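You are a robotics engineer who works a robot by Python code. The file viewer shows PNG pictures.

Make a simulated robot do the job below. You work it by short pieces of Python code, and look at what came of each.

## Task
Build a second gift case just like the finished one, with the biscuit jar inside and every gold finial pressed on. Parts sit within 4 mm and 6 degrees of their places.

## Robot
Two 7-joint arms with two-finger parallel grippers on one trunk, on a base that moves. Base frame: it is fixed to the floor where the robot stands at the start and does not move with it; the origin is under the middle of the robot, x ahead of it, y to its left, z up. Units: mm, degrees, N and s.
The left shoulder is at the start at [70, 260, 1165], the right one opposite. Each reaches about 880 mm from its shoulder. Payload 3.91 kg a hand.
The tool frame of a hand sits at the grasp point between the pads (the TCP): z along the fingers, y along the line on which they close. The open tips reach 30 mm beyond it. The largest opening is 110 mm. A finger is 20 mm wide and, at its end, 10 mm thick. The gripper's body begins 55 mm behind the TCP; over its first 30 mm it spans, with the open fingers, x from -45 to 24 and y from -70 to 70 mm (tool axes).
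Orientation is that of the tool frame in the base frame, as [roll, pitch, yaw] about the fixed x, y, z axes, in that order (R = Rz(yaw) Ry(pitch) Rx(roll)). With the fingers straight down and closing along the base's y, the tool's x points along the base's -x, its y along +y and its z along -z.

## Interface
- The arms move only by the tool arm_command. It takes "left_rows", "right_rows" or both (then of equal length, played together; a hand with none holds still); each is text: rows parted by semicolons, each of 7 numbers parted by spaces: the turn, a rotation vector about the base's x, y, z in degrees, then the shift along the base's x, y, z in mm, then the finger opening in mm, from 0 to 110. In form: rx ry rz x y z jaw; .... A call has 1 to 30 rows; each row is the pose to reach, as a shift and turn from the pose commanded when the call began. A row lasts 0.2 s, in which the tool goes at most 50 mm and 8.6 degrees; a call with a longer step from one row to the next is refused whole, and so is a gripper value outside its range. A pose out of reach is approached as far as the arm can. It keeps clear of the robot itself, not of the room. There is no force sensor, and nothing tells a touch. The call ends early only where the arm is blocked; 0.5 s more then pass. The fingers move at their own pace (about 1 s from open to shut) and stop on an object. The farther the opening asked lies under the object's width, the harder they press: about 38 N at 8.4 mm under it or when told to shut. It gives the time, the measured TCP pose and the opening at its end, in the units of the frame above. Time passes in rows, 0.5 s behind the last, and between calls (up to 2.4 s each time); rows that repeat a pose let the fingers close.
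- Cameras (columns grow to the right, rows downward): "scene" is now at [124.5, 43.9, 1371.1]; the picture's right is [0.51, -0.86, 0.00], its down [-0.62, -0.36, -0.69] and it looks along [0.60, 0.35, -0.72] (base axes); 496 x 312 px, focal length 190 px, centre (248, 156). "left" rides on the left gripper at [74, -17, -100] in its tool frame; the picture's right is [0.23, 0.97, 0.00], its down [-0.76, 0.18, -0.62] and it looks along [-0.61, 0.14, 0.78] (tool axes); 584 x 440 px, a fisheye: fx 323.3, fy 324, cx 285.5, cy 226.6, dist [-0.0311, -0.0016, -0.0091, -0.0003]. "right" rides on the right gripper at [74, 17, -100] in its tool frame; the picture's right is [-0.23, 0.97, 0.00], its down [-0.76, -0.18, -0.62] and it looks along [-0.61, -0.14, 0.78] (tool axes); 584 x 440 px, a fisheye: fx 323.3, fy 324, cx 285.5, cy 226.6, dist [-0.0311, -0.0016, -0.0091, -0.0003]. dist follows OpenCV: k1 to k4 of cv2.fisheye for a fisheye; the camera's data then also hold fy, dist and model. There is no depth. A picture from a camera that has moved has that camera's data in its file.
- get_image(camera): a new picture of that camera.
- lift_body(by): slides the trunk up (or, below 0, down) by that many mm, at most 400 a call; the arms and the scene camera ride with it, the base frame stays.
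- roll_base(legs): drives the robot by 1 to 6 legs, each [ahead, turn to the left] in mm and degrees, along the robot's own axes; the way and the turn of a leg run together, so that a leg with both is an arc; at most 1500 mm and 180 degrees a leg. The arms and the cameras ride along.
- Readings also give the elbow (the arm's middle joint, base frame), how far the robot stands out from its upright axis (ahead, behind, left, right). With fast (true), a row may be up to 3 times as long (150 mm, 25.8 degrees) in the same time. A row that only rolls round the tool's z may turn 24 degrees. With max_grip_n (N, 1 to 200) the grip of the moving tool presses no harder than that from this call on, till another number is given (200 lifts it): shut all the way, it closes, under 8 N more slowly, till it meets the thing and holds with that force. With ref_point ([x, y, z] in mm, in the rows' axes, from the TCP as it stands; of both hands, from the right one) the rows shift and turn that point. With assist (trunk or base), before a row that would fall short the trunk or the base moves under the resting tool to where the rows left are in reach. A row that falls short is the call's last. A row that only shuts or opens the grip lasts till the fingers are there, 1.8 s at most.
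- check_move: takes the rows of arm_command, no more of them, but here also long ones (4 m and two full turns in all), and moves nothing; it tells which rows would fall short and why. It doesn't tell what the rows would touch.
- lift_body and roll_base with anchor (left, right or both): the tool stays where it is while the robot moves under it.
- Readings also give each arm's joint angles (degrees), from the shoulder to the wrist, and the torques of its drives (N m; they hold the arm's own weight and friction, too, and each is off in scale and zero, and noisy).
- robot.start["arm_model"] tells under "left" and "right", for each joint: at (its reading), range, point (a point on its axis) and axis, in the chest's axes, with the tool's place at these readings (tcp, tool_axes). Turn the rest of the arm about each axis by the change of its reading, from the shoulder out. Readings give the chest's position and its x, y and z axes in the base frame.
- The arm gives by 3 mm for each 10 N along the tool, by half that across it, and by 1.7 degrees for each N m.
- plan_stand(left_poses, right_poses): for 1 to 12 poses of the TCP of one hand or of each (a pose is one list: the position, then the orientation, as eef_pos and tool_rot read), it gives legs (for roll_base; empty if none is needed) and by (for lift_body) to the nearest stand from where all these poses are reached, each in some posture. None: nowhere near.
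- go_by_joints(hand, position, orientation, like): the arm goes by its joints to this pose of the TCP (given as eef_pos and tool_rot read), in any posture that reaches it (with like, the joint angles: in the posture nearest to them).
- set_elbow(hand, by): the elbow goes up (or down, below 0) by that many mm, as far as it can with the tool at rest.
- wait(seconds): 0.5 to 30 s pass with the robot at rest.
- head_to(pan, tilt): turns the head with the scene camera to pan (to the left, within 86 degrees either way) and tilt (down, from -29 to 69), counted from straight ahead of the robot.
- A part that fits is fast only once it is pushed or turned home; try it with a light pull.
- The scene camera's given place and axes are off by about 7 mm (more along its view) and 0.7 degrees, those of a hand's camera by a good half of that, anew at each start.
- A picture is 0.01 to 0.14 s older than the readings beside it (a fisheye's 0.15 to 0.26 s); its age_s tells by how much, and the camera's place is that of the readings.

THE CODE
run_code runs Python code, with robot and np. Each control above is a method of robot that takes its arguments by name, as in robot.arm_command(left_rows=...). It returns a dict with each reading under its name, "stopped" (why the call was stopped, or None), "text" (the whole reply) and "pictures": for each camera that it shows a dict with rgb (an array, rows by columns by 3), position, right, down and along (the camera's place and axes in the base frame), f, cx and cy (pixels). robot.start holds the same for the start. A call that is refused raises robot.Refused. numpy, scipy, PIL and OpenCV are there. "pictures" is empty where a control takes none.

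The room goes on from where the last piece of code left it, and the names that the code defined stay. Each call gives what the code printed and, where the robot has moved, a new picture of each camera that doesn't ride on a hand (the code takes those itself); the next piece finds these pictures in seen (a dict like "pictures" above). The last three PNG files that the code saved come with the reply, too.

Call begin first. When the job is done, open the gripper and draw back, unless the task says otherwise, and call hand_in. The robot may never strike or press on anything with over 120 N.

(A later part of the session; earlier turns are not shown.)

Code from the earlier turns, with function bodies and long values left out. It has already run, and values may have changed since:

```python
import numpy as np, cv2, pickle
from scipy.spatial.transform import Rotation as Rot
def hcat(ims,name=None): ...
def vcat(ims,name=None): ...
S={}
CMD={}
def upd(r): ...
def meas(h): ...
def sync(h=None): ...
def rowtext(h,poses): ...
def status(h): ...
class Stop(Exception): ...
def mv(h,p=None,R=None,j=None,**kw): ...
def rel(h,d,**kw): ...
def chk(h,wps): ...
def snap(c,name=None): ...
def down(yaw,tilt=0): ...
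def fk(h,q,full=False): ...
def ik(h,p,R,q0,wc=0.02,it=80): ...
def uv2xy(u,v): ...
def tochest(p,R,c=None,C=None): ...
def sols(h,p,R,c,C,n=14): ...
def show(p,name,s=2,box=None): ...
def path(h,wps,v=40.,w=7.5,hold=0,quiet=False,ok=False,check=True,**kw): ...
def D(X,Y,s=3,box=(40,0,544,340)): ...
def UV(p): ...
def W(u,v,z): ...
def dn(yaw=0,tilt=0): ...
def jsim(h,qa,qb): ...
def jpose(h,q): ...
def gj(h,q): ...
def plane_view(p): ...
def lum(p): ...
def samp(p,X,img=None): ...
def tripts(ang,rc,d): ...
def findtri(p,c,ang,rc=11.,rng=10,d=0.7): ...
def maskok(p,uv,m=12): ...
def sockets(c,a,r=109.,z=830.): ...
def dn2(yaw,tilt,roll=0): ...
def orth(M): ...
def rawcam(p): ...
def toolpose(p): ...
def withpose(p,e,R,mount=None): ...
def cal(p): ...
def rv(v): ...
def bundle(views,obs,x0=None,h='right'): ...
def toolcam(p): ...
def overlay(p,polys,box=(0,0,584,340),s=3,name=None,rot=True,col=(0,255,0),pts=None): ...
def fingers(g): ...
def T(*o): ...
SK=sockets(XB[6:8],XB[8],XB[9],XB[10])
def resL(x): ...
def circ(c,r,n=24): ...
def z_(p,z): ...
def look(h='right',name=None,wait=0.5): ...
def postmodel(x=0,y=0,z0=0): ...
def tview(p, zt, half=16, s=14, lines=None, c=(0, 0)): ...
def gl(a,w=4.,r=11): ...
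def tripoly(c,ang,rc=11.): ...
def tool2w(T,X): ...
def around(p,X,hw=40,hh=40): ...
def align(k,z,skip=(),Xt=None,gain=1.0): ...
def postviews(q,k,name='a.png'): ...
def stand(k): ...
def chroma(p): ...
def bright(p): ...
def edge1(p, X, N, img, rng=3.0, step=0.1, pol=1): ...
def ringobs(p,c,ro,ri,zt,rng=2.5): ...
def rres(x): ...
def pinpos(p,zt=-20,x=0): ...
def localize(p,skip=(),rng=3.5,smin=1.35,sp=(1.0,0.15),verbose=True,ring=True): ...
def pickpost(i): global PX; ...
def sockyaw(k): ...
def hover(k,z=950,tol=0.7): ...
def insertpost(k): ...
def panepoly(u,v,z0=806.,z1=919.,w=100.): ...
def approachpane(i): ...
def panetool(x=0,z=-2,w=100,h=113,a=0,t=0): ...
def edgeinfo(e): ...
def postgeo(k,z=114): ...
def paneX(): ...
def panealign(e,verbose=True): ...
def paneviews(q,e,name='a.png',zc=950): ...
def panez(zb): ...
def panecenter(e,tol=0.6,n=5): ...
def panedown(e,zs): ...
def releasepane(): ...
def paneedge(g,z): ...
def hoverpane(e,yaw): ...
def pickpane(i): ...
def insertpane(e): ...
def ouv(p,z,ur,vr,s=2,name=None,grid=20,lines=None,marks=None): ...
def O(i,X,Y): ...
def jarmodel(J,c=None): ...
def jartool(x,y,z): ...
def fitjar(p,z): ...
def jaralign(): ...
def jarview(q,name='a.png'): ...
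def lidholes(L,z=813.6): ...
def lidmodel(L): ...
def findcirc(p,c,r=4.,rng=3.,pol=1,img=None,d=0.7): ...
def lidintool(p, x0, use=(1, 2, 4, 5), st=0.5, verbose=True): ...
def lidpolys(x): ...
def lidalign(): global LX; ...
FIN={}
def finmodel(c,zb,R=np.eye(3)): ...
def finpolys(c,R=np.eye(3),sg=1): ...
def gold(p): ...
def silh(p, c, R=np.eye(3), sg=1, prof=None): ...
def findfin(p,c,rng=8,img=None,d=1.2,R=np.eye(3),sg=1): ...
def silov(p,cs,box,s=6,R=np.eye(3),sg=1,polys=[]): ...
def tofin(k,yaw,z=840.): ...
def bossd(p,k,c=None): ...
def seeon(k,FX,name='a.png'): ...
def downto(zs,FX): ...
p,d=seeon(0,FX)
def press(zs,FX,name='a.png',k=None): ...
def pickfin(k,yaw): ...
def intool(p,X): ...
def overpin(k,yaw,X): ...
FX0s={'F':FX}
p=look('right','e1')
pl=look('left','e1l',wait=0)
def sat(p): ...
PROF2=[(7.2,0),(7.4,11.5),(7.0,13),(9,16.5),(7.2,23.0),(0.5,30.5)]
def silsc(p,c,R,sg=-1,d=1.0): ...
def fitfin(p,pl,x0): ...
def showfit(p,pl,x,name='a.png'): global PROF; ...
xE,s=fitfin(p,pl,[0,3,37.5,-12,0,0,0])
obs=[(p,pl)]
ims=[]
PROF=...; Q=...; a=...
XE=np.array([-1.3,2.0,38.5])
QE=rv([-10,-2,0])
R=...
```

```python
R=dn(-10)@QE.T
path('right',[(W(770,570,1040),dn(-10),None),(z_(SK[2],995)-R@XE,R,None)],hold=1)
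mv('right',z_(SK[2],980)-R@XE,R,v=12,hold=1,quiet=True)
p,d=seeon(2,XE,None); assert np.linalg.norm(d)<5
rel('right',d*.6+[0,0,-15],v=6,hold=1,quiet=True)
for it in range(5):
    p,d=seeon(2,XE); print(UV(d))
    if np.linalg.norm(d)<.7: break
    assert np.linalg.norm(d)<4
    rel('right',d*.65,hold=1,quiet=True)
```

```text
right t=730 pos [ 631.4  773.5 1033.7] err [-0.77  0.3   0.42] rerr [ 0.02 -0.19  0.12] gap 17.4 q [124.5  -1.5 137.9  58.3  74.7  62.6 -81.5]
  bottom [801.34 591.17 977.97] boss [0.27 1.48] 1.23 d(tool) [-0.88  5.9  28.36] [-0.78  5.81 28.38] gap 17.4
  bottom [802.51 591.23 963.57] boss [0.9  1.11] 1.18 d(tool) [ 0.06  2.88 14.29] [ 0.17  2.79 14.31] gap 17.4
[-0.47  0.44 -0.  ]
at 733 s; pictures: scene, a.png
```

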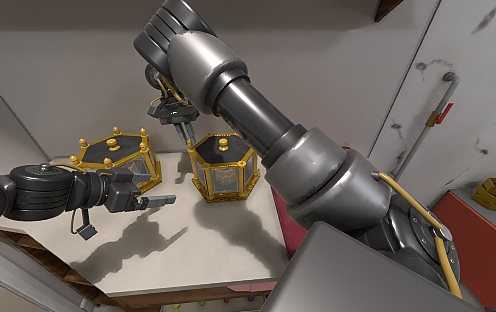

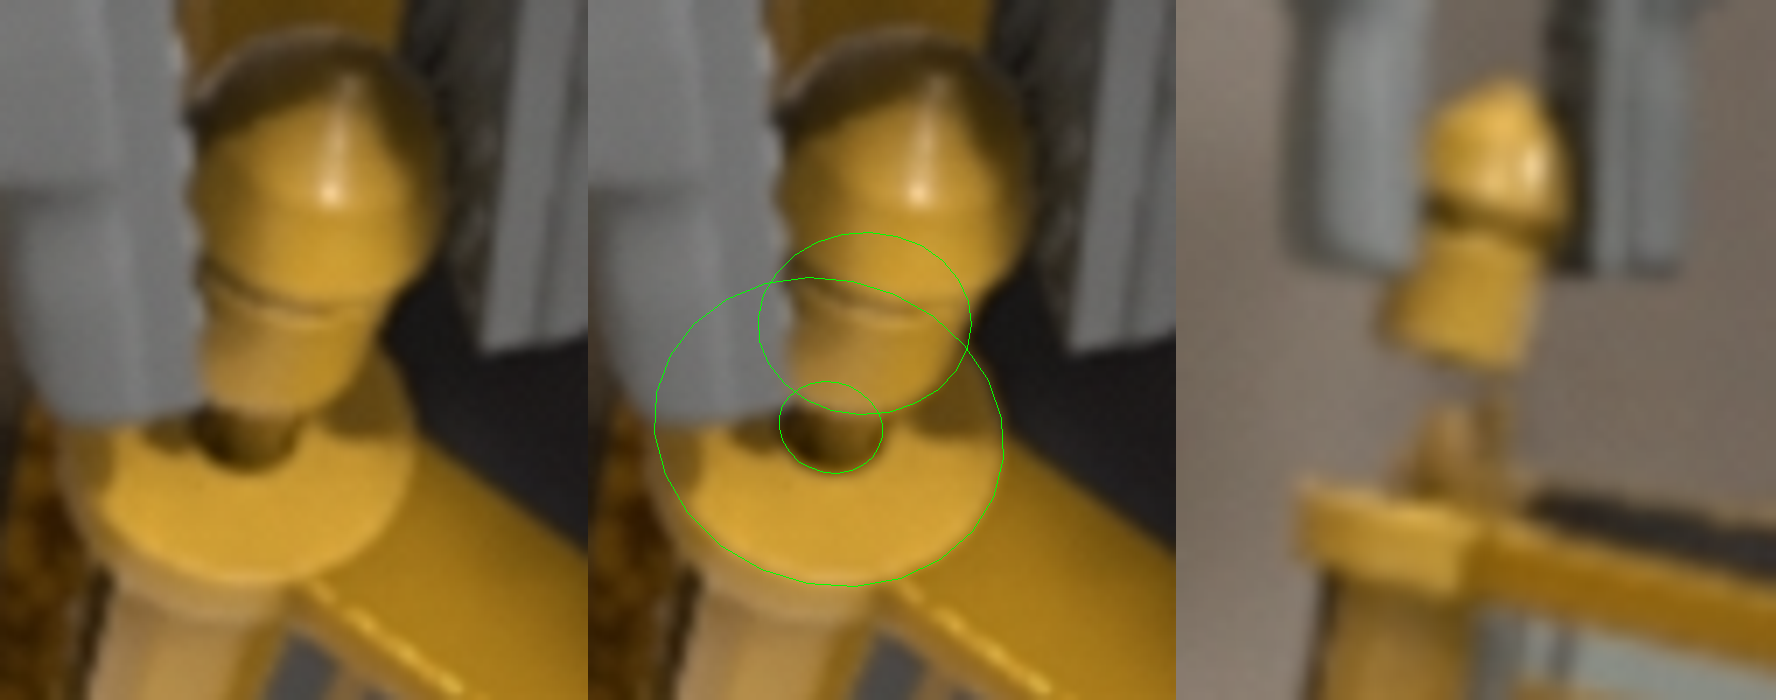

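```python
def downby(bs,X):
    for b in bs:
        z=b-(CMD['right'][1]@X)[2]
        mv('right',z_(CMD['right'][0],z),v=2.5,hold=1,quiet=True,lagmax=15)
        e,R=meas('right'); print('  cmd bottom %.1f is %.1f lag %.1f xy %s gap %.1f rerr %s'%(b,(e+R@X)[2],e[2]-z,UV(e-CMD['right'][0])[:2],S['right_finger_gap'],np.degrees(Rot.from_matrix(R@CMD['right'][1].T).as_rotvec())))
        if (e+R@X)[2]>953 and e[2]-z>3.5: print('  held up'); return False
    return True
rel('right',d*.5,quiet=True)
downby([958,953,949],XE)
p,d=seeon(2,XE)
```

```text
cmd bottom 958.0 is 958.5 lag 0.5 xy [-0.04  0.66] gap 17.4 rerr [ 0.02 -0.19  0.12]
  cmd bottom 953.0 is 958.2 lag 5.2 xy [-0.12  0.78] gap 17.4 rerr [ 0.03 -0.39  0.22]
  held up
  bottom [800.54 592.31 958.45] boss [-1.57  4.  ] 0.87 d(tool) [1.09 3.67 8.99] [1.09 3.67 8.99] gap 17.4
at 736 s; pictures: scene, a.png
```

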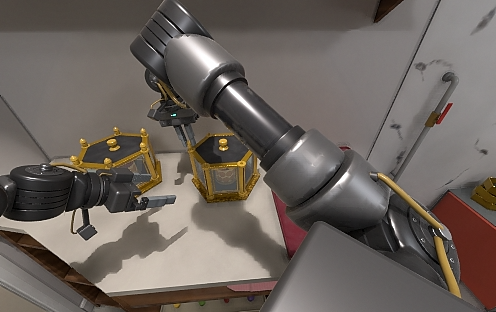

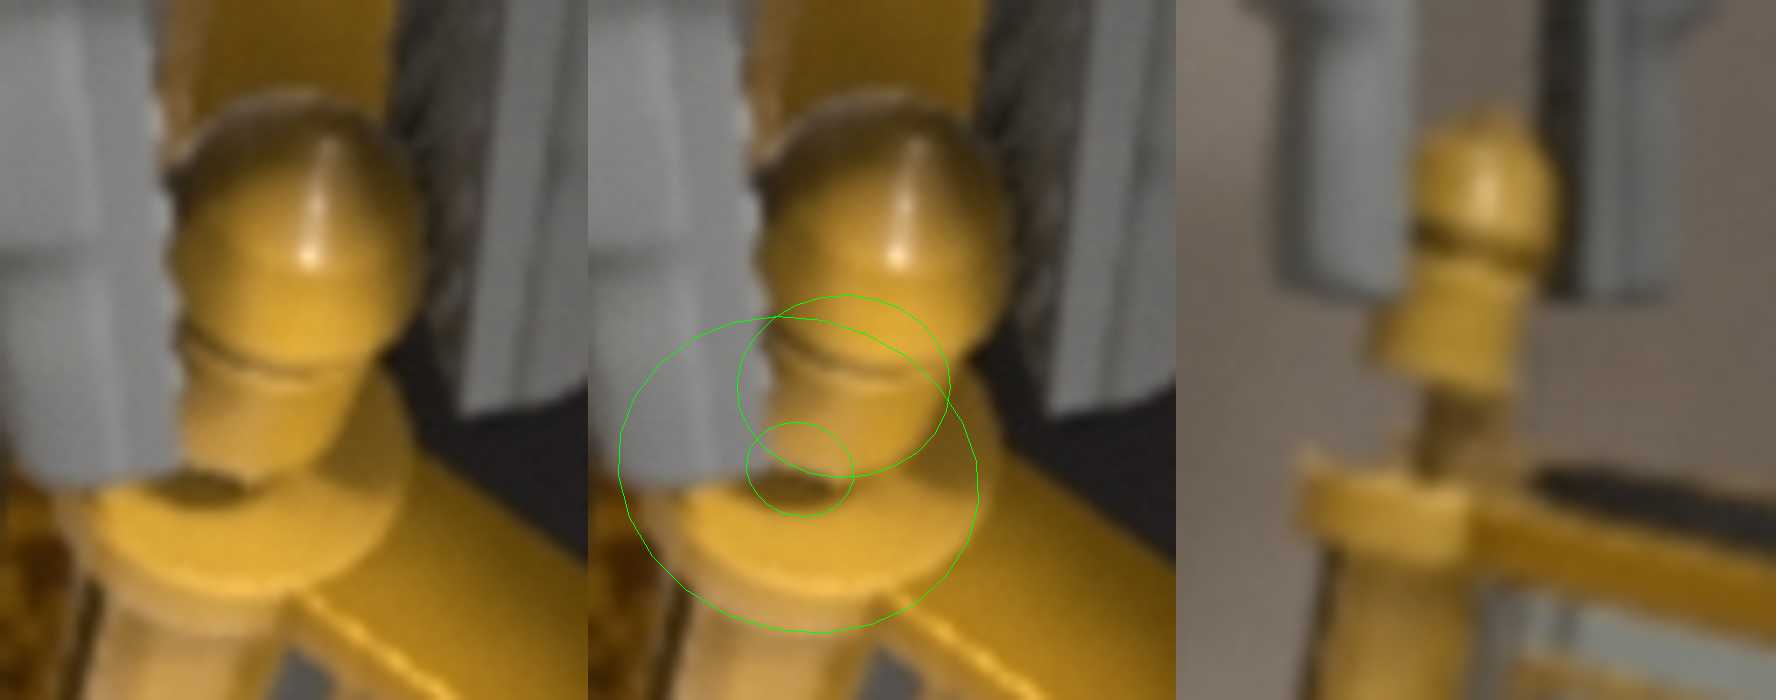

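```python
rel('right',[0,0,27],v=6,hold=1)
p=look('right'); pl=look('left',wait=0); b,s,b1,b2=bossd(p,2); e,R=p['tool']; F=tool2w(p['tool'],XE)[0]; print(UV(b),UV(F))
box=around(p,z_(SK[2],965),36,50)
pol=[circ(b,13.5),circ(b,4),circ(z_(b,949),2.5),circ(z_(b,956),2.5),circ(F,7.2)]
hcat([overlay(p,[],box,9),overlay(p,pol,box,9,pts=np.array([z_(b,960)])),overlay(pl,[circ(F,7.2),circ(z_(b,956),2.5)],around(pl,z_(SK[2],972),25,40),11)]).save('a.png')
```

```text
right t=737 pos [ 631.7  775.  1018. ] err [-0.1   1.13 -0.28] rerr [ 0.01 -0.09  0.02] gap 17.4 q [123.4  -2.8 136.9  60.4  72.4  60.3 -84.2]
[802.84 591.57 949.  ] [801.21 592.18 978.97]
at 738 s; pictures: scene, a.png
```

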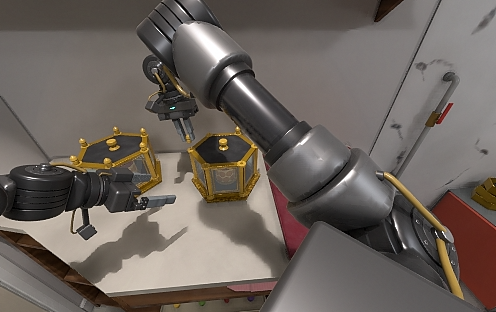

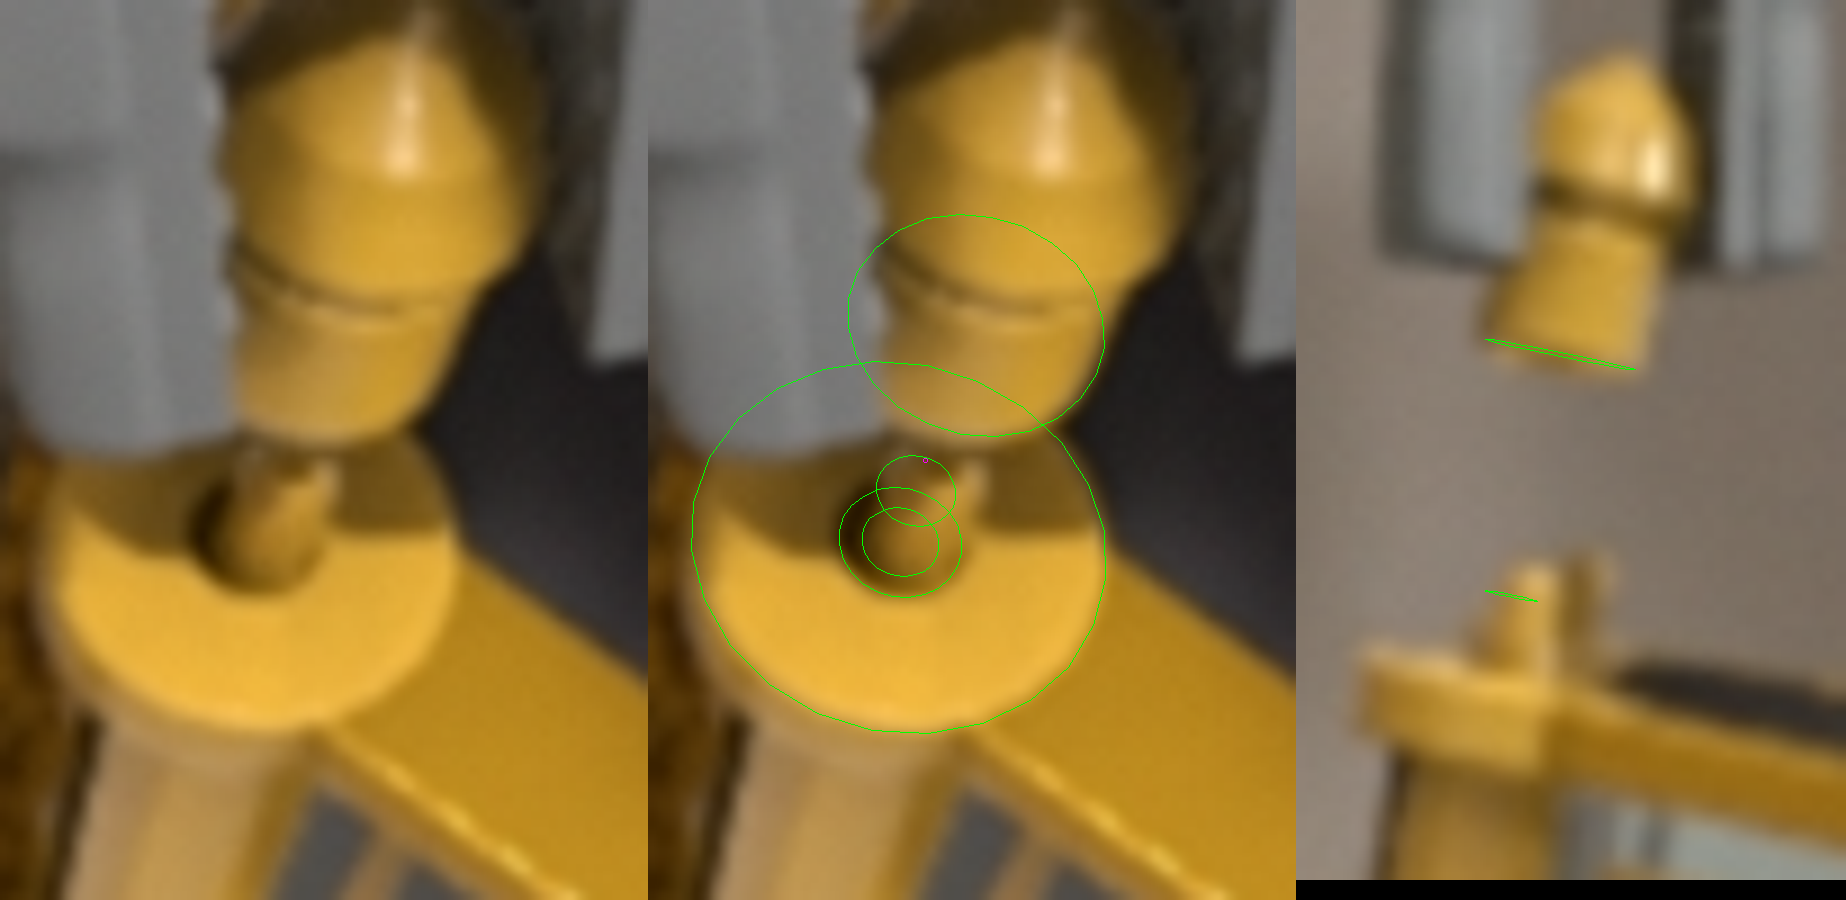

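```python
off=dn(-10)@np.array([0,-1.3,0])
d=(b+off-F)*[1,1,0]; print(UV(d))
rel('right',d*.7+[0,0,-16.5],v=6,hold=1,quiet=True)
for it in range(6):
    p,d=seeon(2,XE); d=d+off; print(UV(d))
    if np.linalg.norm(d)<.6: break
    assert np.linalg.norm(d)<4
    rel('right',d*.55,hold=1,quiet=True)
```

```text
[ 1.41 -1.88 -0.  ]
  bottom [801.75 591.15 962.99] boss [1.17 2.18] 1.09 d(tool) [-0.76  4.05 13.48] [-0.75  3.86 13.51] gap 17.1
[0.34 0.3  0.  ]
at 739 s; pictures: scene, a.png
```

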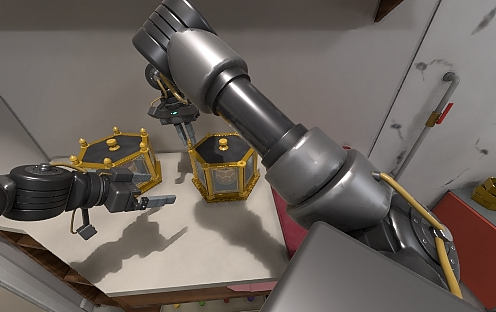

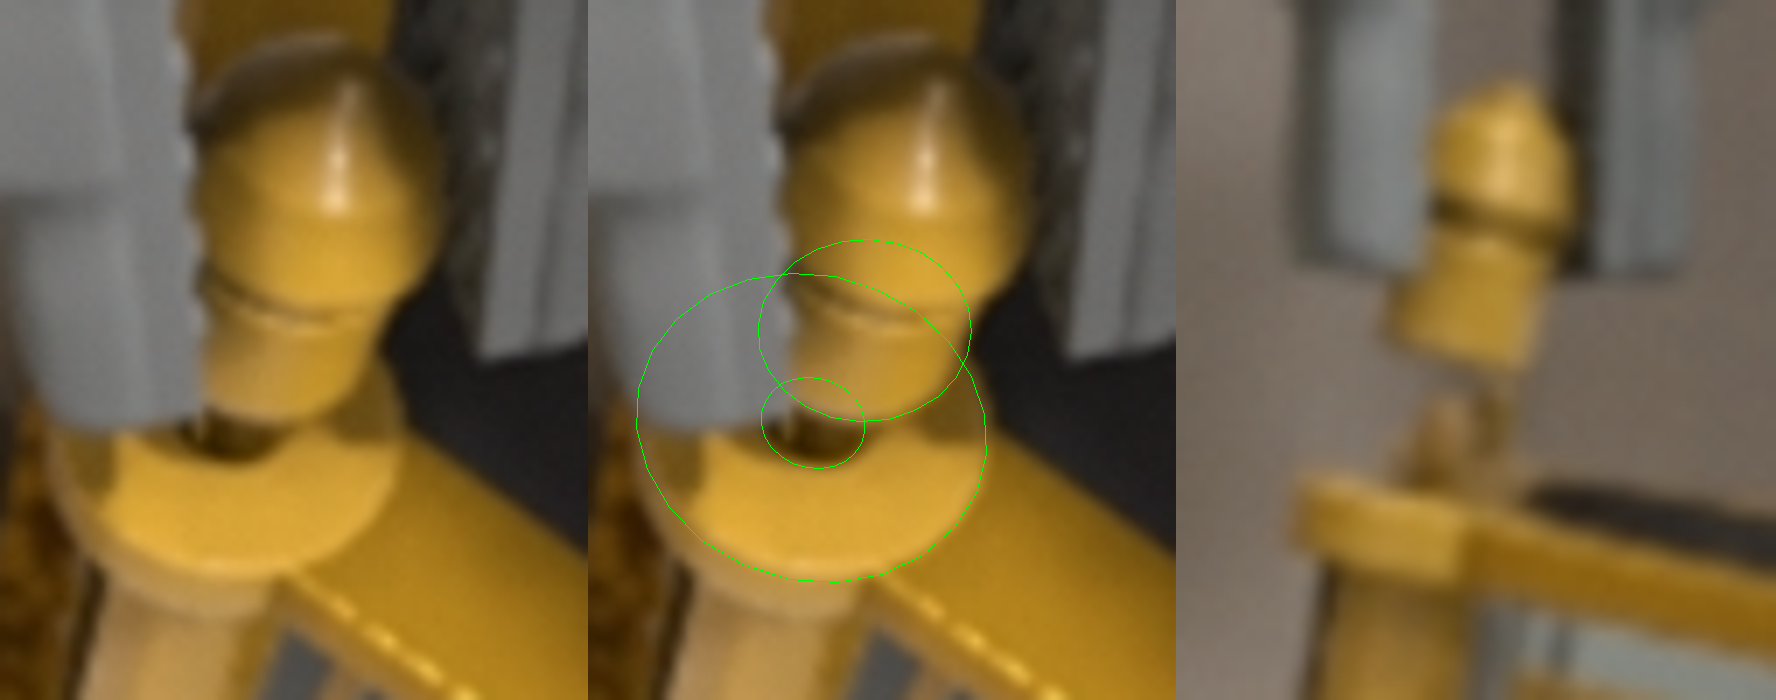

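```python
rel('right',W(0.5,-0.2,0),quiet=True)
ok=downby([958,955,952,949],XE)
p,d=seeon(2,XE)
```

```text
cmd bottom 958.0 is 956.8 lag -1.2 xy [0.58 0.72] gap 17.1 rerr [0.   0.01 0.02]
  cmd bottom 955.0 is 954.7 lag -0.3 xy [0.77 1.08] gap 17.1 rerr [0.1  0.02 0.02]
  cmd bottom 952.0 is 950.7 lag -1.3 xy [-0.39  2.2 ] gap 17.1 rerr [0.1  0.02 0.12]
  cmd bottom 949.0 is 950.1 lag 1.1 xy [0.05 1.06] gap 17.1 rerr [-0.19 -0.1   0.03]
  bottom [802.92 590.88 949.49] boss [-1.13  3.69] 0.62 d(tool) [3.44 2.87 0.1 ] [3.37 2.37 0.19] gap 17.1
at 743 s; pictures: scene, a.png
```

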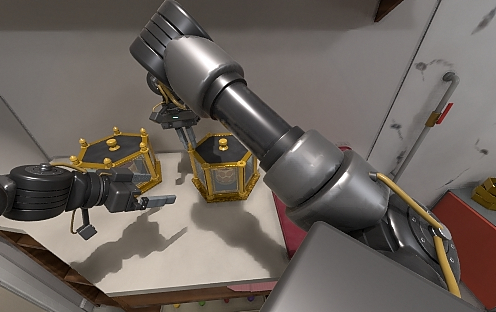

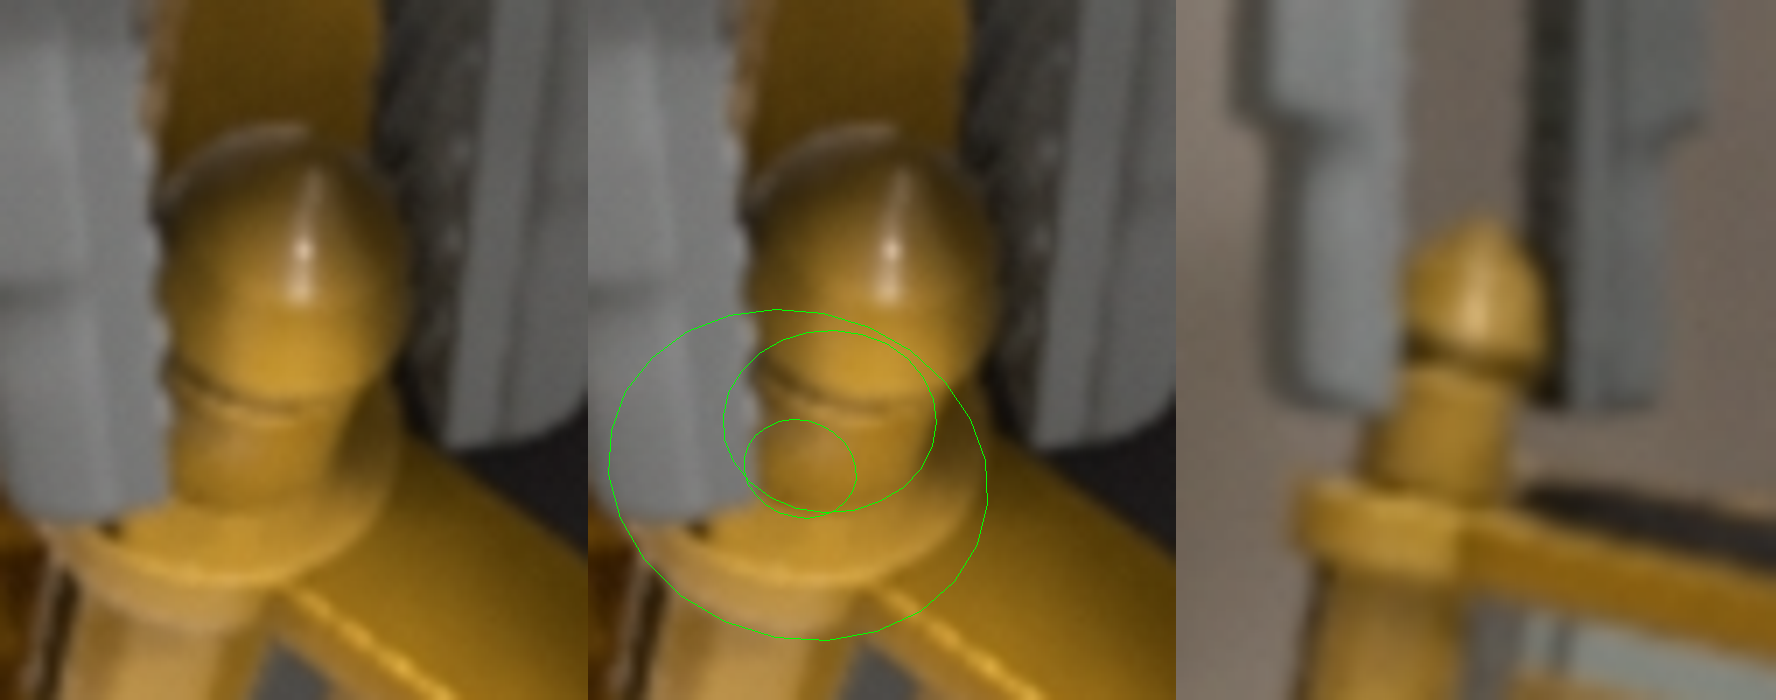

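```python
def pressfin(k,X,name='a.png'):
    downby([946,943,940.5],X); z0=(meas('right')[0]+meas('right')[1]@X)[2]
    downby([z0],X); a=look('right'); al=look('left',wait=0)
    downby([z0+4.5],X); b=look('right'); bl=look('left',wait=0)
    downby([z0-7],X); downby([z0],X)
    box=around(a,z_(SK[k],958),34,42); bx=around(al,z_(SK[k],955),24,32)
    vcat([hcat([overlay(a,[],box,7),overlay(al,[],bx,9)]),hcat([overlay(b,[],box,7),overlay(bl,[],bx,9)])]).save(name)
    return a,al,b,bl
a,al,b,bl=pressfin(2,XE)
```

```text
cmd bottom 946.0 is 950.0 lag 4.0 xy [-0.03  0.77] gap 17.0 rerr [-0.08 -0.2   0.13]
  cmd bottom 943.0 is 950.0 lag 7.0 xy [-0.42  1.28] gap 17.0 rerr [-0.17 -0.4   0.13]
  cmd bottom 940.5 is 949.0 lag 8.5 xy [-1.31  0.99] gap 17.0 rerr [-0.16 -0.5   0.13]
  cmd bottom 949.0 is 948.7 lag -0.3 xy [-0.59  1.01] gap 17.0 rerr [-0.08 -0.2   0.03]
  cmd bottom 953.5 is 951.8 lag -1.7 xy [ 0.87 -0.18] gap 17.0 rerr [-0.09 -0.1   0.03]
  cmd bottom 942.0 is 949.6 lag 7.6 xy [-1.48  1.14] gap 17.0 rerr [-0.06 -0.5   0.13]
  cmd bottom 949.0 is 949.7 lag 0.7 xy [-1.02  0.92] gap 17.0 rerr [-0.18 -0.3   0.03]
at 750 s; pictures: scene, a.png
```

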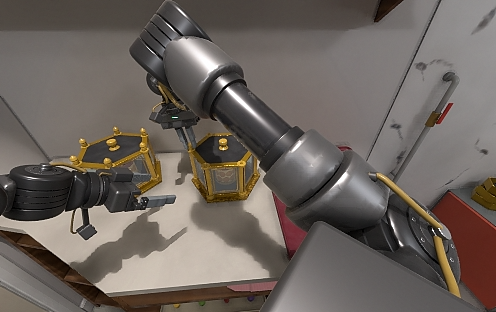

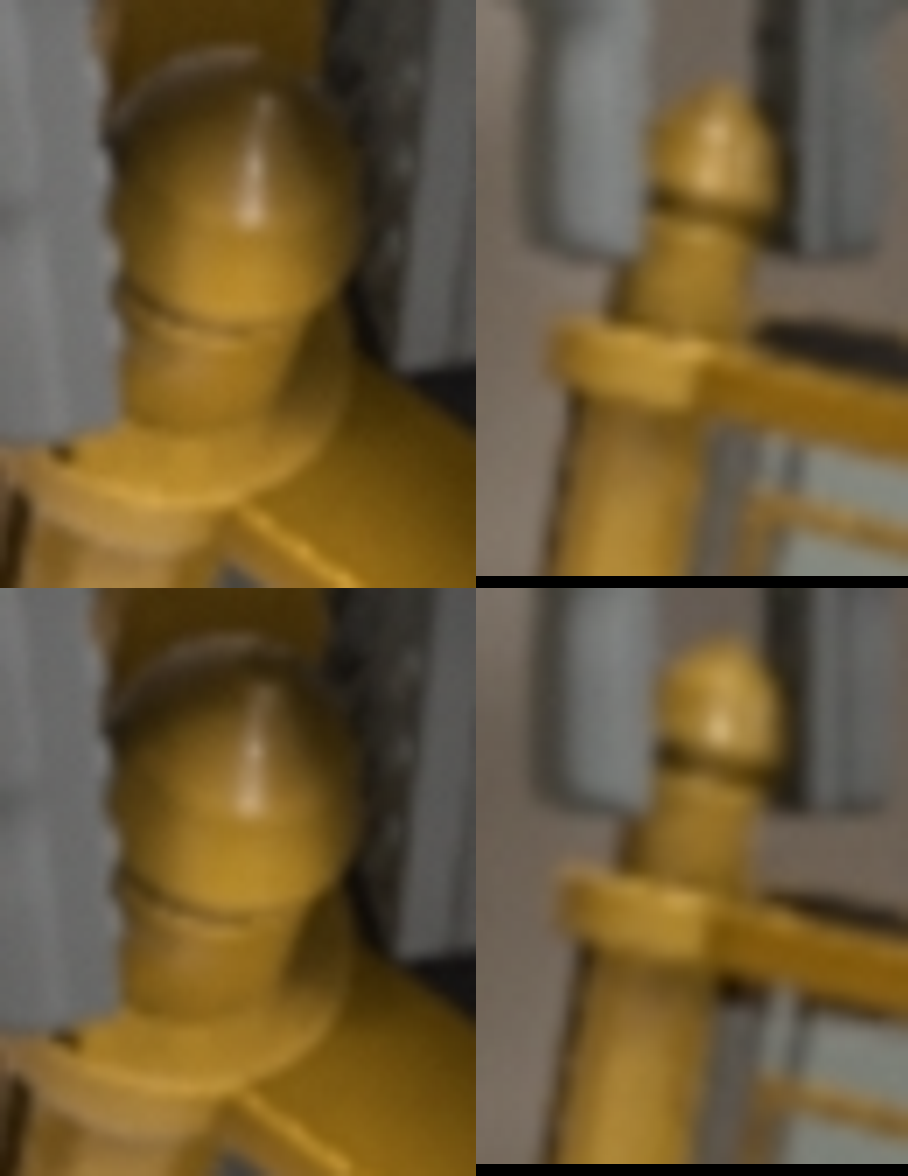

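```python
mv('right',None,None,j=40,hold=1,quiet=True)
rel('right',[0,0,30],v=10,quiet=True); mv('right',z_(CMD['right'][0],1050)+W(0,-15,0),dn(-25),quiet=True)
mv('right',z_(SK[1],1040),dn(-25),hold=1,quiet=True)
pp=look('right','pin1'); b,s,b1,b2=bossd(pp,1); print(UV(b))
box=around(pp,z_(SK[1],955),30,34)
im1=hcat([overlay(pp,[],box,9),overlay(pp,[circ(b,13.5),circ(b,4),circ(z_(b,956),2.8)],box,9,pts=np.array([z_(b,960)]))]); im1.save('b.png')
path('right',[(W(850,300,1050),dn(-45),38),(z_(FIN['D'],1000),dn(-90),38)],quiet=True)
print(UV(FIN['D']))
p=look('right'); overlay(p,finpolys(FIN['D']),(92,0,492,330),2,'a.png')
```

```text
[897.82 537.63 949.  ]
[759.3  70.5 806. ]
at 760 s; pictures: scene, b.png, a.png
```

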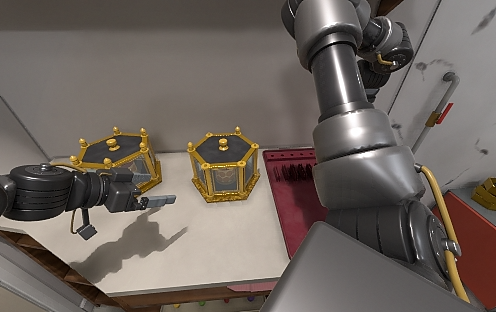

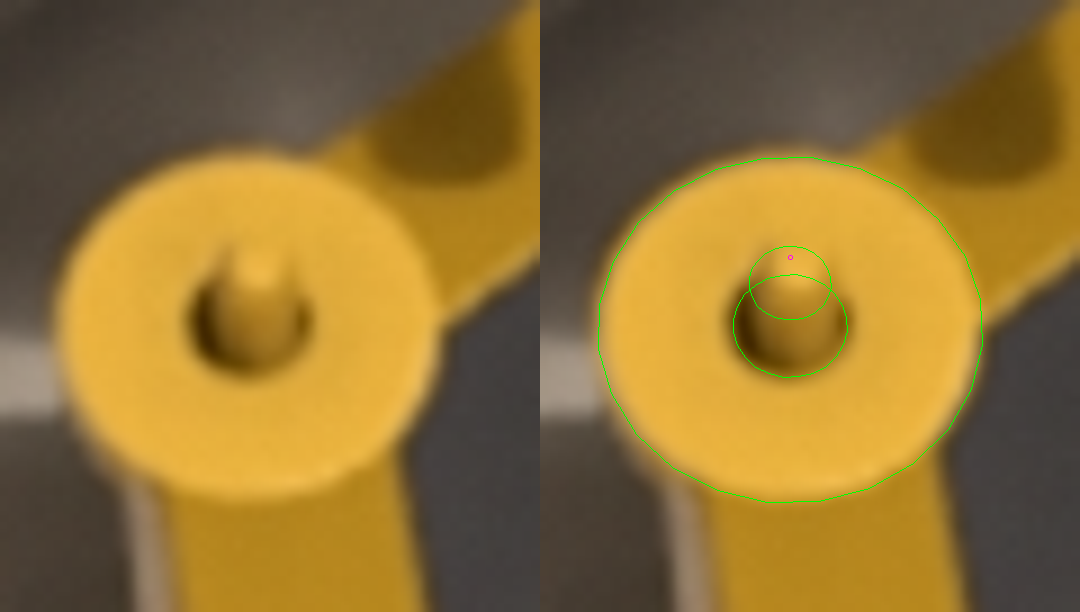

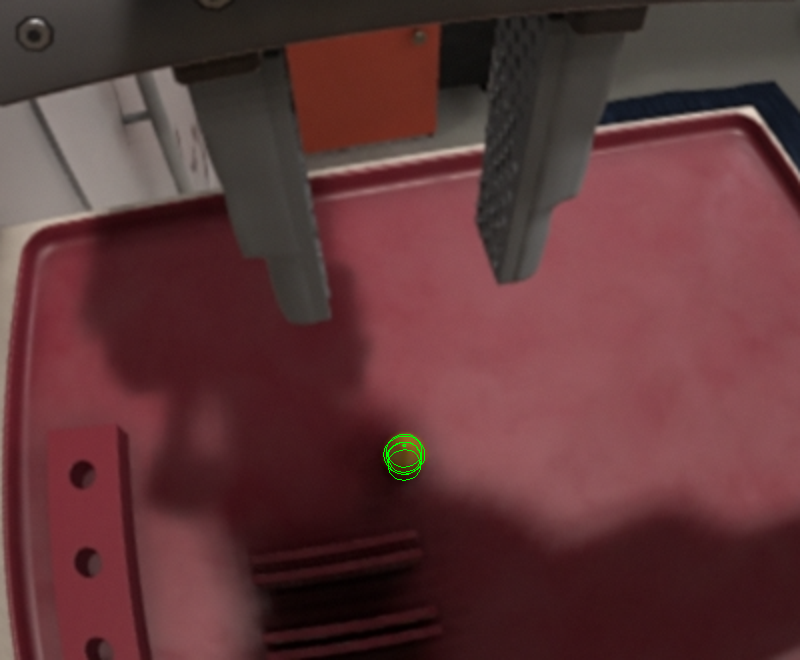

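```python
def pickfin(k,yaw,z=839.5):
    p=tofin(k,yaw,z); X0=p['tool'][1].T@(FIN[k]-p['tool'][0])
    mv('right',None,None,j=24,hold=1,quiet=True,max_grip_n=200); mv('right',None,None,j=0,hold=3,quiet=True)
    g=look('right'); X1=g['tool'][1].T@(FIN[k]-g['tool'][0]); X=np.array([(X0[0]+X1[0])/2,0,X1[2]]); print('  X0',X0,'X1',X1,'gap',g['gap'])
    assert 16<g['gap']<18.5
    rel('right',[0,0,15],v=4,quiet=True); mv('right',z_(CMD['right'][0],900),v=15,quiet=True); h=look('right'); mv('right',z_(CMD['right'][0],1050),v=30,quiet=True)
    return X,p,g,h
X,p,g,h=pickfin('D',-90); FX0s['D']=X
path('right',[(W(850,300,1050),dn(-45),None),(z_(SK[1],1050),dn(-25),None),(z_(SK[1],1030),dn(-25),None,15)],hold=1,quiet=True)
p=look('right'); pl=look('left',wait=0)
def showgrip(g,h,p,pl,X):
    q=toolcam(p); box=around(q,[0,0,22],32,44)
    hcat([silov(toolcam(x),[X],box,7,sg=-1) for x in (g,h,p)]+[silov(pl,[tool2w(p['tool'],X)[0]],around(pl,tool2w(p['tool'],[0,0,20])[0],22,28),11,R=p['tool'][1],sg=-1)]).save('a.png')
showgrip(g,h,p,pl,X); print(g['gap'],h['gap'],p['gap'])
```

```text
above [758.38  69.7  806.  ] 0.5 d [ -0.99   0.19 -77.53]
  low [759.28  71.23 806.  ] 0.44 d(tool) [0.48 1.15 0.77]
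  low [759.5   71.28 806.  ] 0.43 d(tool) [ 0.12 -0.03 -0.22]
  X0 [ 0.21  0.07 33.28] X1 [ 0.37  1.25 32.94] gap 17.2
17.2 17.2 17.2
at 777 s; pictures: scene, a.png
```

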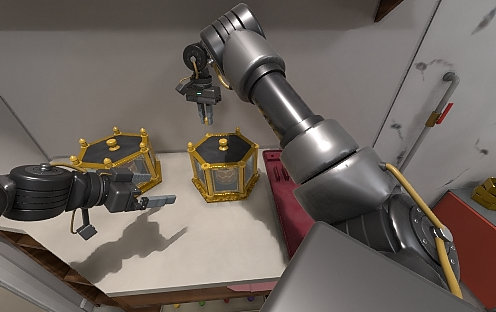

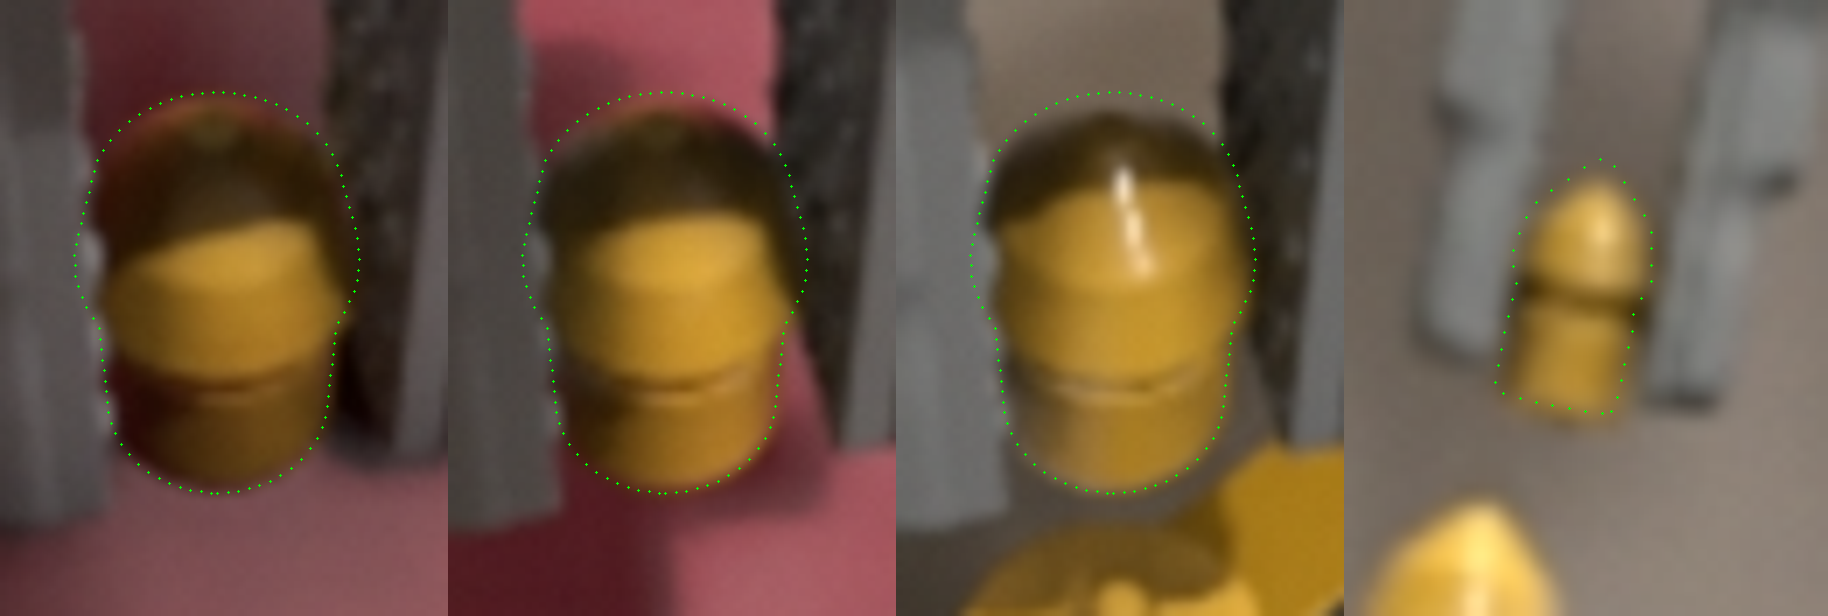

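```python
def alignfin(k,X,off,tol=.6):
    R=CMD['right'][1]; off=R@np.array(off,float)*[1,1,0]
    mv('right',z_(CMD['right'][0],979+X[2]),v=12,hold=1,quiet=True)
    p,d=seeon(k,X,None); d=d+off; assert np.linalg.norm(d)<5
    mv('right',z_(CMD['right'][0]+d*.6,964+X[2]),v=6,hold=1,quiet=True)
    for it in range(6):
        p,d=seeon(k,X); d=d+off
        if np.linalg.norm(d)<tol: break
        assert np.linalg.norm(d)<4
        rel('right',d*.55,hold=1,quiet=True)
    return np.linalg.norm(d)
r_=alignfin(1,X,[0,-.3,0]); print(r_)
if r_<.9: ok=downby([958,955,952,949],X); p,d=seeon(1,X)
```

```text
bottom [895.9  538.93 976.89] boss [0.71 1.16] 1.35 d(tool) [-1.35  0.24 27.89] [-1.25  0.22 27.89] gap 17.2
  bottom [896.93 538.81 961.13] boss [0.76 1.77] 1.23 d(tool) [-0.16  0.51 12.14] [-0.08  0.39 12.14] gap 17.2
0.26478958586485307
  cmd bottom 958.0 is 955.5 lag -2.5 xy [-0.82  1.  ] gap 17.2 rerr [ 0.1  -0.02 -0.25]
  cmd bottom 955.0 is 953.9 lag -1.1 xy [0.   0.58] gap 17.2 rerr [ 0.   -0.   -0.55]
  cmd bottom 952.0 is 950.5 lag -1.5 xy [-1.02  0.63] gap 17.2 rerr [-0.02 -0.1  -0.55]
  cmd bottom 949.0 is 950.0 lag 1.0 xy [-0.02  0.49] gap 17.2 rerr [ 0.1  -0.02 -0.45]
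  bottom [896.64 538.18 949.24] boss [-1.47  3.98] 0.64 d(tool) [2.82 2.25 0.24] [3.29 2.06 0.24] gap 17.2
at 784 s; pictures: scene, a.png
```

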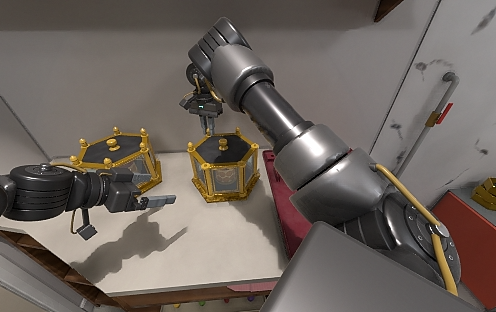

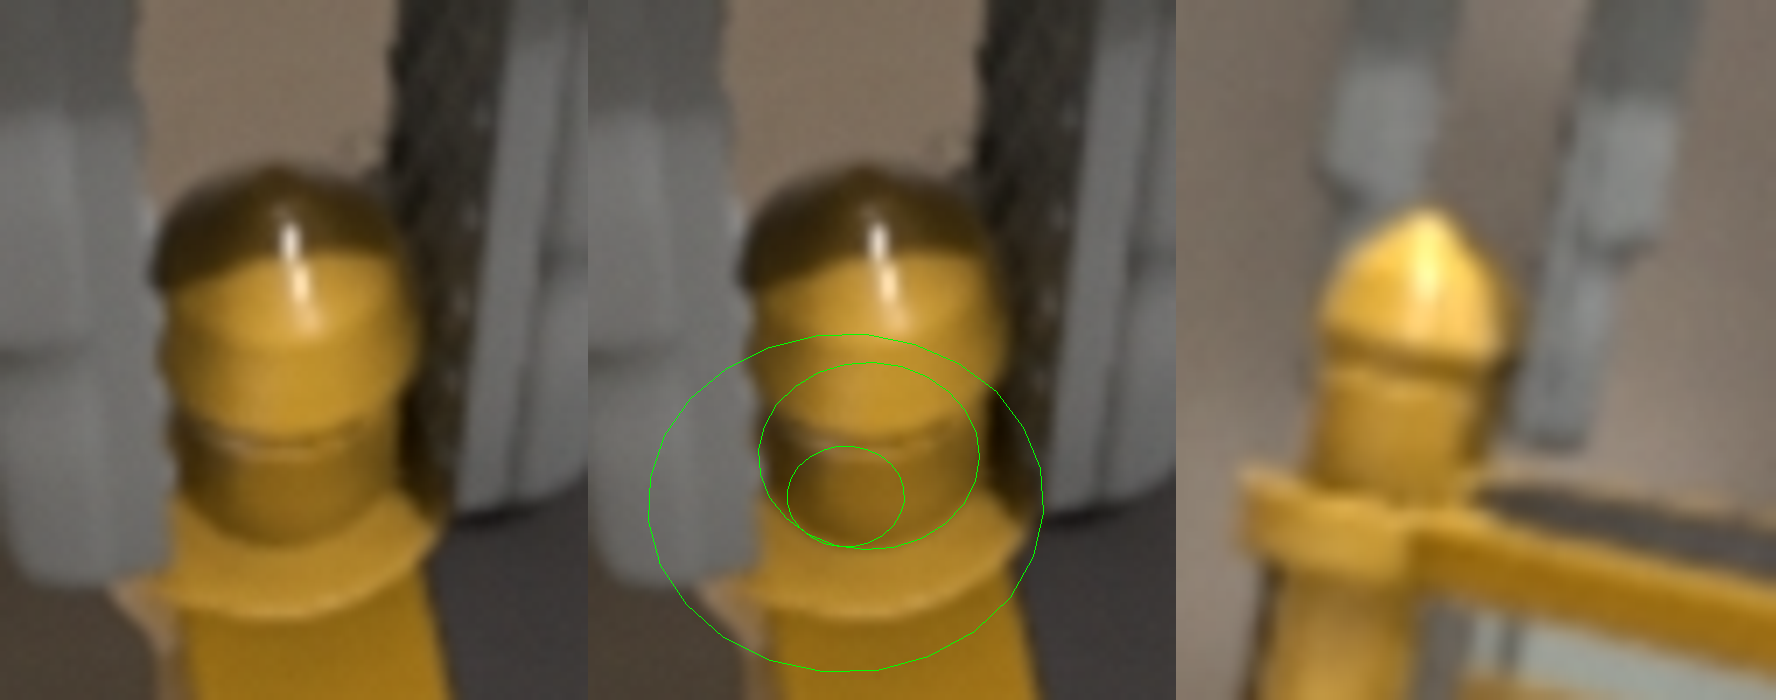

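```python
a,al,b,bl=pressfin(1,X)
```

```text
cmd bottom 946.0 is 949.2 lag 3.2 xy [-1.09  2.4 ] gap 17.2 rerr [ 0.14 -0.33 -0.35]
  cmd bottom 943.0 is 949.2 lag 6.2 xy [-1.5  2.4] gap 17.2 rerr [ 0.22 -0.45 -0.35]
  cmd bottom 940.5 is 949.6 lag 9.1 xy [-1.77  0.51] gap 17.2 rerr [ 0.4  -0.59 -0.35]
  cmd bottom 949.6 is 950.1 lag 0.5 xy [0.71 1.33] gap 17.2 rerr [ 0.29 -0.06 -0.35]
  cmd bottom 954.1 is 952.2 lag -1.9 xy [0.56 1.58] gap 17.2 rerr [ 0.   -0.   -0.45]
  cmd bottom 942.6 is 950.6 lag 8.0 xy [-1.07  0.44] gap 17.2 rerr [ 0.24 -0.35 -0.35]
  cmd bottom 949.6 is 950.6 lag 1.0 xy [-0.77  0.37] gap 17.2 rerr [ 0.08 -0.12 -0.35]
at 791 s; pictures: scene, a.png
```

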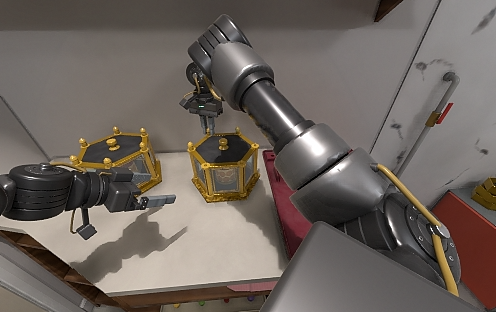

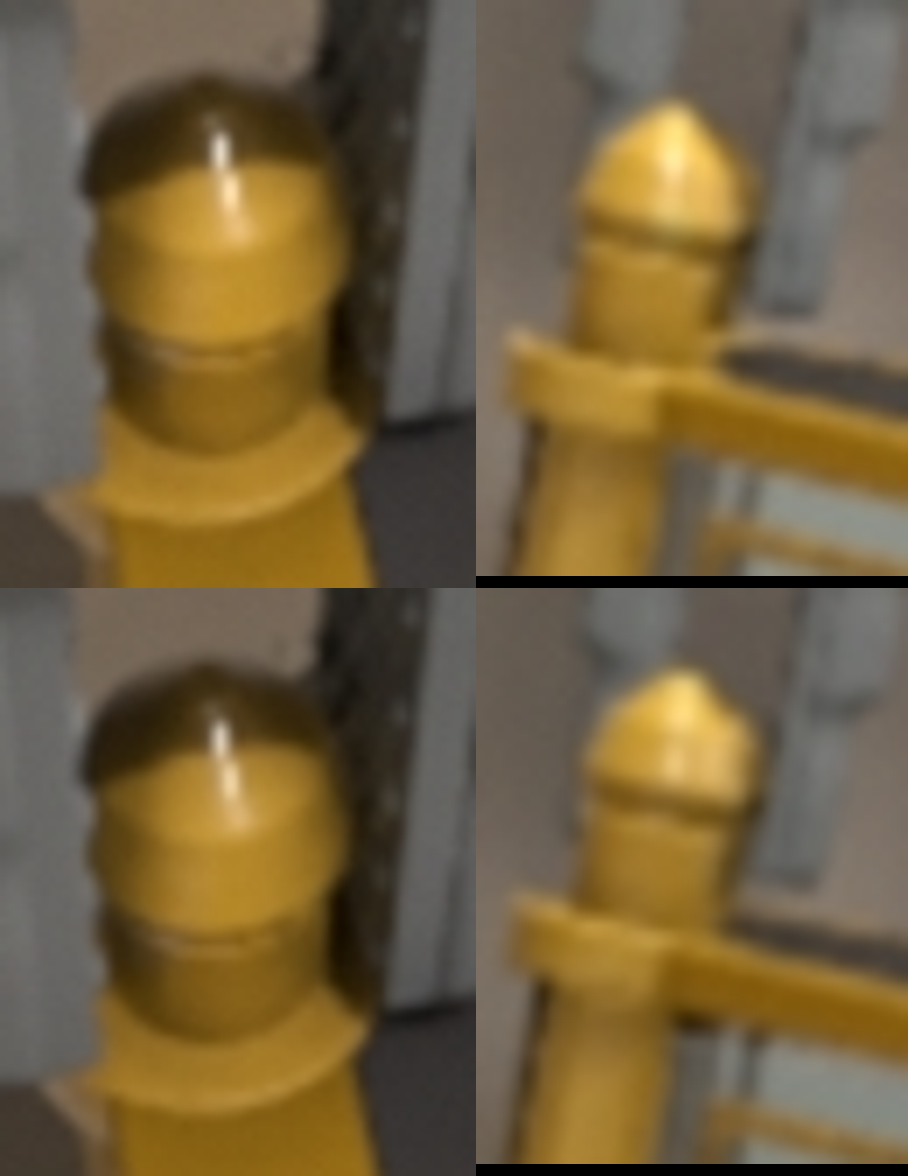

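```python
mv('right',None,None,j=40,hold=1,quiet=True)
rel('right',[0,0,30],v=10,quiet=True); mv('right',z_(CMD['right'][0],1050),quiet=True)
ims=[]
for k in (3,4,5):
    mv('right',z_(SK[k],1045),dn(-25),hold=1,quiet=True)
    pp=look('right','pin%d'%k); b,s,b1,b2=bossd(pp,k); print(k,UV(b),UV(b-SK[k]))
    box=around(pp,z_(SK[k],953),28,30)
    ims.append(vcat([overlay(pp,[],box,9),overlay(pp,[circ(b,13.5),circ(b,4),circ(z_(b,956),2.8)],box,9,pts=np.array([z_(b,960)]))]))
hcat(ims).save('a.png')
for k in 'ABC':
    for yaw in (-90,-135,-180,-45):
        print(k,yaw,chk('right',[(W(700,250,1050),dn(yaw)),(z_(FIN[k],1000),dn(yaw)),(z_(FIN[k],840),dn(yaw))])[:260])
```

```text
Traceback (most recent call last):
  File "code139", line 5, in <module>
    mv('right',z_(SK[k],1045),dn(-25),hold=1,quiet=True)
    ~~^^^^^^^^^^^^^^^^^^^^^^^^^^^^^^^^^^^^^^^^^^^^^^^^^^
Stop: right hand would fall short: row 5 (row 5: the arm would meet the robot's body; short by 25.0 mm and 0.0 degrees; another posture of the arm reaches the last pose; with assist the robot looks for a place from which the rows are in reach)
at 793 s; pictures: scene
```

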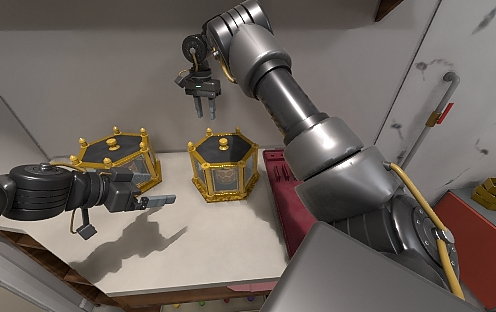

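```python
def roll(d):
    r=upd(robot.roll_base(legs=[[d,0]])); sync(); print('rolled',d,r['stopped'],S['robot x, y, heading'],UV(np.array(S['chest position'])),'R',UV(CMD['right'][0]),'L',UV(CMD['left'][0]))
    assert not r['stopped']
roll(-120)
ims=[]
for k in (3,4,5):
    mv('right',z_(SK[k],1045),dn(-25),hold=1,quiet=True)
    pp=look('right','pin%d'%k); b,s,b1,b2=bossd(pp,k); print(k,UV(b),UV(b-SK[k]),s,S['right_joint angles'])
    box=around(pp,z_(SK[k],953),28,30)
    ims.append(vcat([overlay(pp,[],box,9),overlay(pp,[circ(b,13.5),circ(b,4),circ(z_(b,956),2.8)],box,9,pts=np.array([z_(b,960)]))]))
hcat(ims).save('a.png')
for k in 'ABC':
    for yaw in (-90,-180):
        print(k,yaw,chk('right',[(W(700,250,1050),dn(yaw)),(z_(FIN[k],1000),dn(yaw)),(z_(FIN[k],840),dn(yaw))])[:300])
```

```text
rolled -120 None [-44.2, 323.8, 60.0] [  34.6   325.83 1094.7 ] R [ 813.57  454.81 1049.2 ] L [519.03 575.07 970.2 ]
3 [708.3  535.43 949.  ] [  0.85   0.92 121.58] 1.1028385 [127.5, -8.1, 129.9, 67.8, 74.4, 46.4, -72.4]
4 [709.02 425.68 949.  ] [ -0.12   0.34 121.58] 1.1413511 [131.2, -8.3, 119.4, 87.4, 69.8, 41.8, -95.5]
5 [804.02 371.42 949.  ] [ -0.51  -0.8  121.58] 1.2747138 [127.7, 10.1, 123.1, 64.0, 71.1, 50.5, -91.1]
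A -90 right hand would fall short: row 2, 3 (row 2: joint 1, 3, 4 at its end (1 is at the shoulder); short by 12.0 mm and 0.0 degrees; the last pose is in reach with the trunk moved by 100.0 mm; with assist the robot looks for a place from which the rows are in reach)
A -180 right hand would fall short: row 2, 3 (row 2: joint 1, 3, 4 at its end (1 is at the shoulder); short by 14.0 mm and 0.0 degrees; the last pose is in reach with the trunk moved by 100.0 mm; with assist the robot looks for a place from which the rows are in reach)
B -90 right hand would fall short: row 2, 3 (row 2: joint 4 at its end (1 is at the shoulder); short by 57.0 mm and 0.0 degrees; the last pose is in reach with the trunk moved by 150.0 mm; with assist the robot looks for a place from which the rows are in reach)
B -180 right hand would fall short: row 2, 3 (row 2: joint 4 at its end (1 is at the shoulder); short by 56.0 mm and 0.0 degrees; the last pose is in reach with the trunk moved by 150.0 mm; with assist the robot looks for a place from which the rows are in reach)
C -90 right hand would fall short: row 2, 3 (row 2: joint 4 at its end (1 is at the shoulder); short by 6.0 mm and 0.0 degrees; the last pose is in reach with the trunk moved by 50.0 mm; with assist the robot looks for a place from which the rows are in reach)
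C -180 right hand would fall short: row 2, 3 (row 2: joint 4 at its end (1 is at the shoulder); short by 5.0 mm and 0.0 degrees; the last pose is in reach with the trunk moved by 50.0 mm; with assist the robot looks for a place from which the rows are in reach)
at 801 s; pictures: scene, a.png
```

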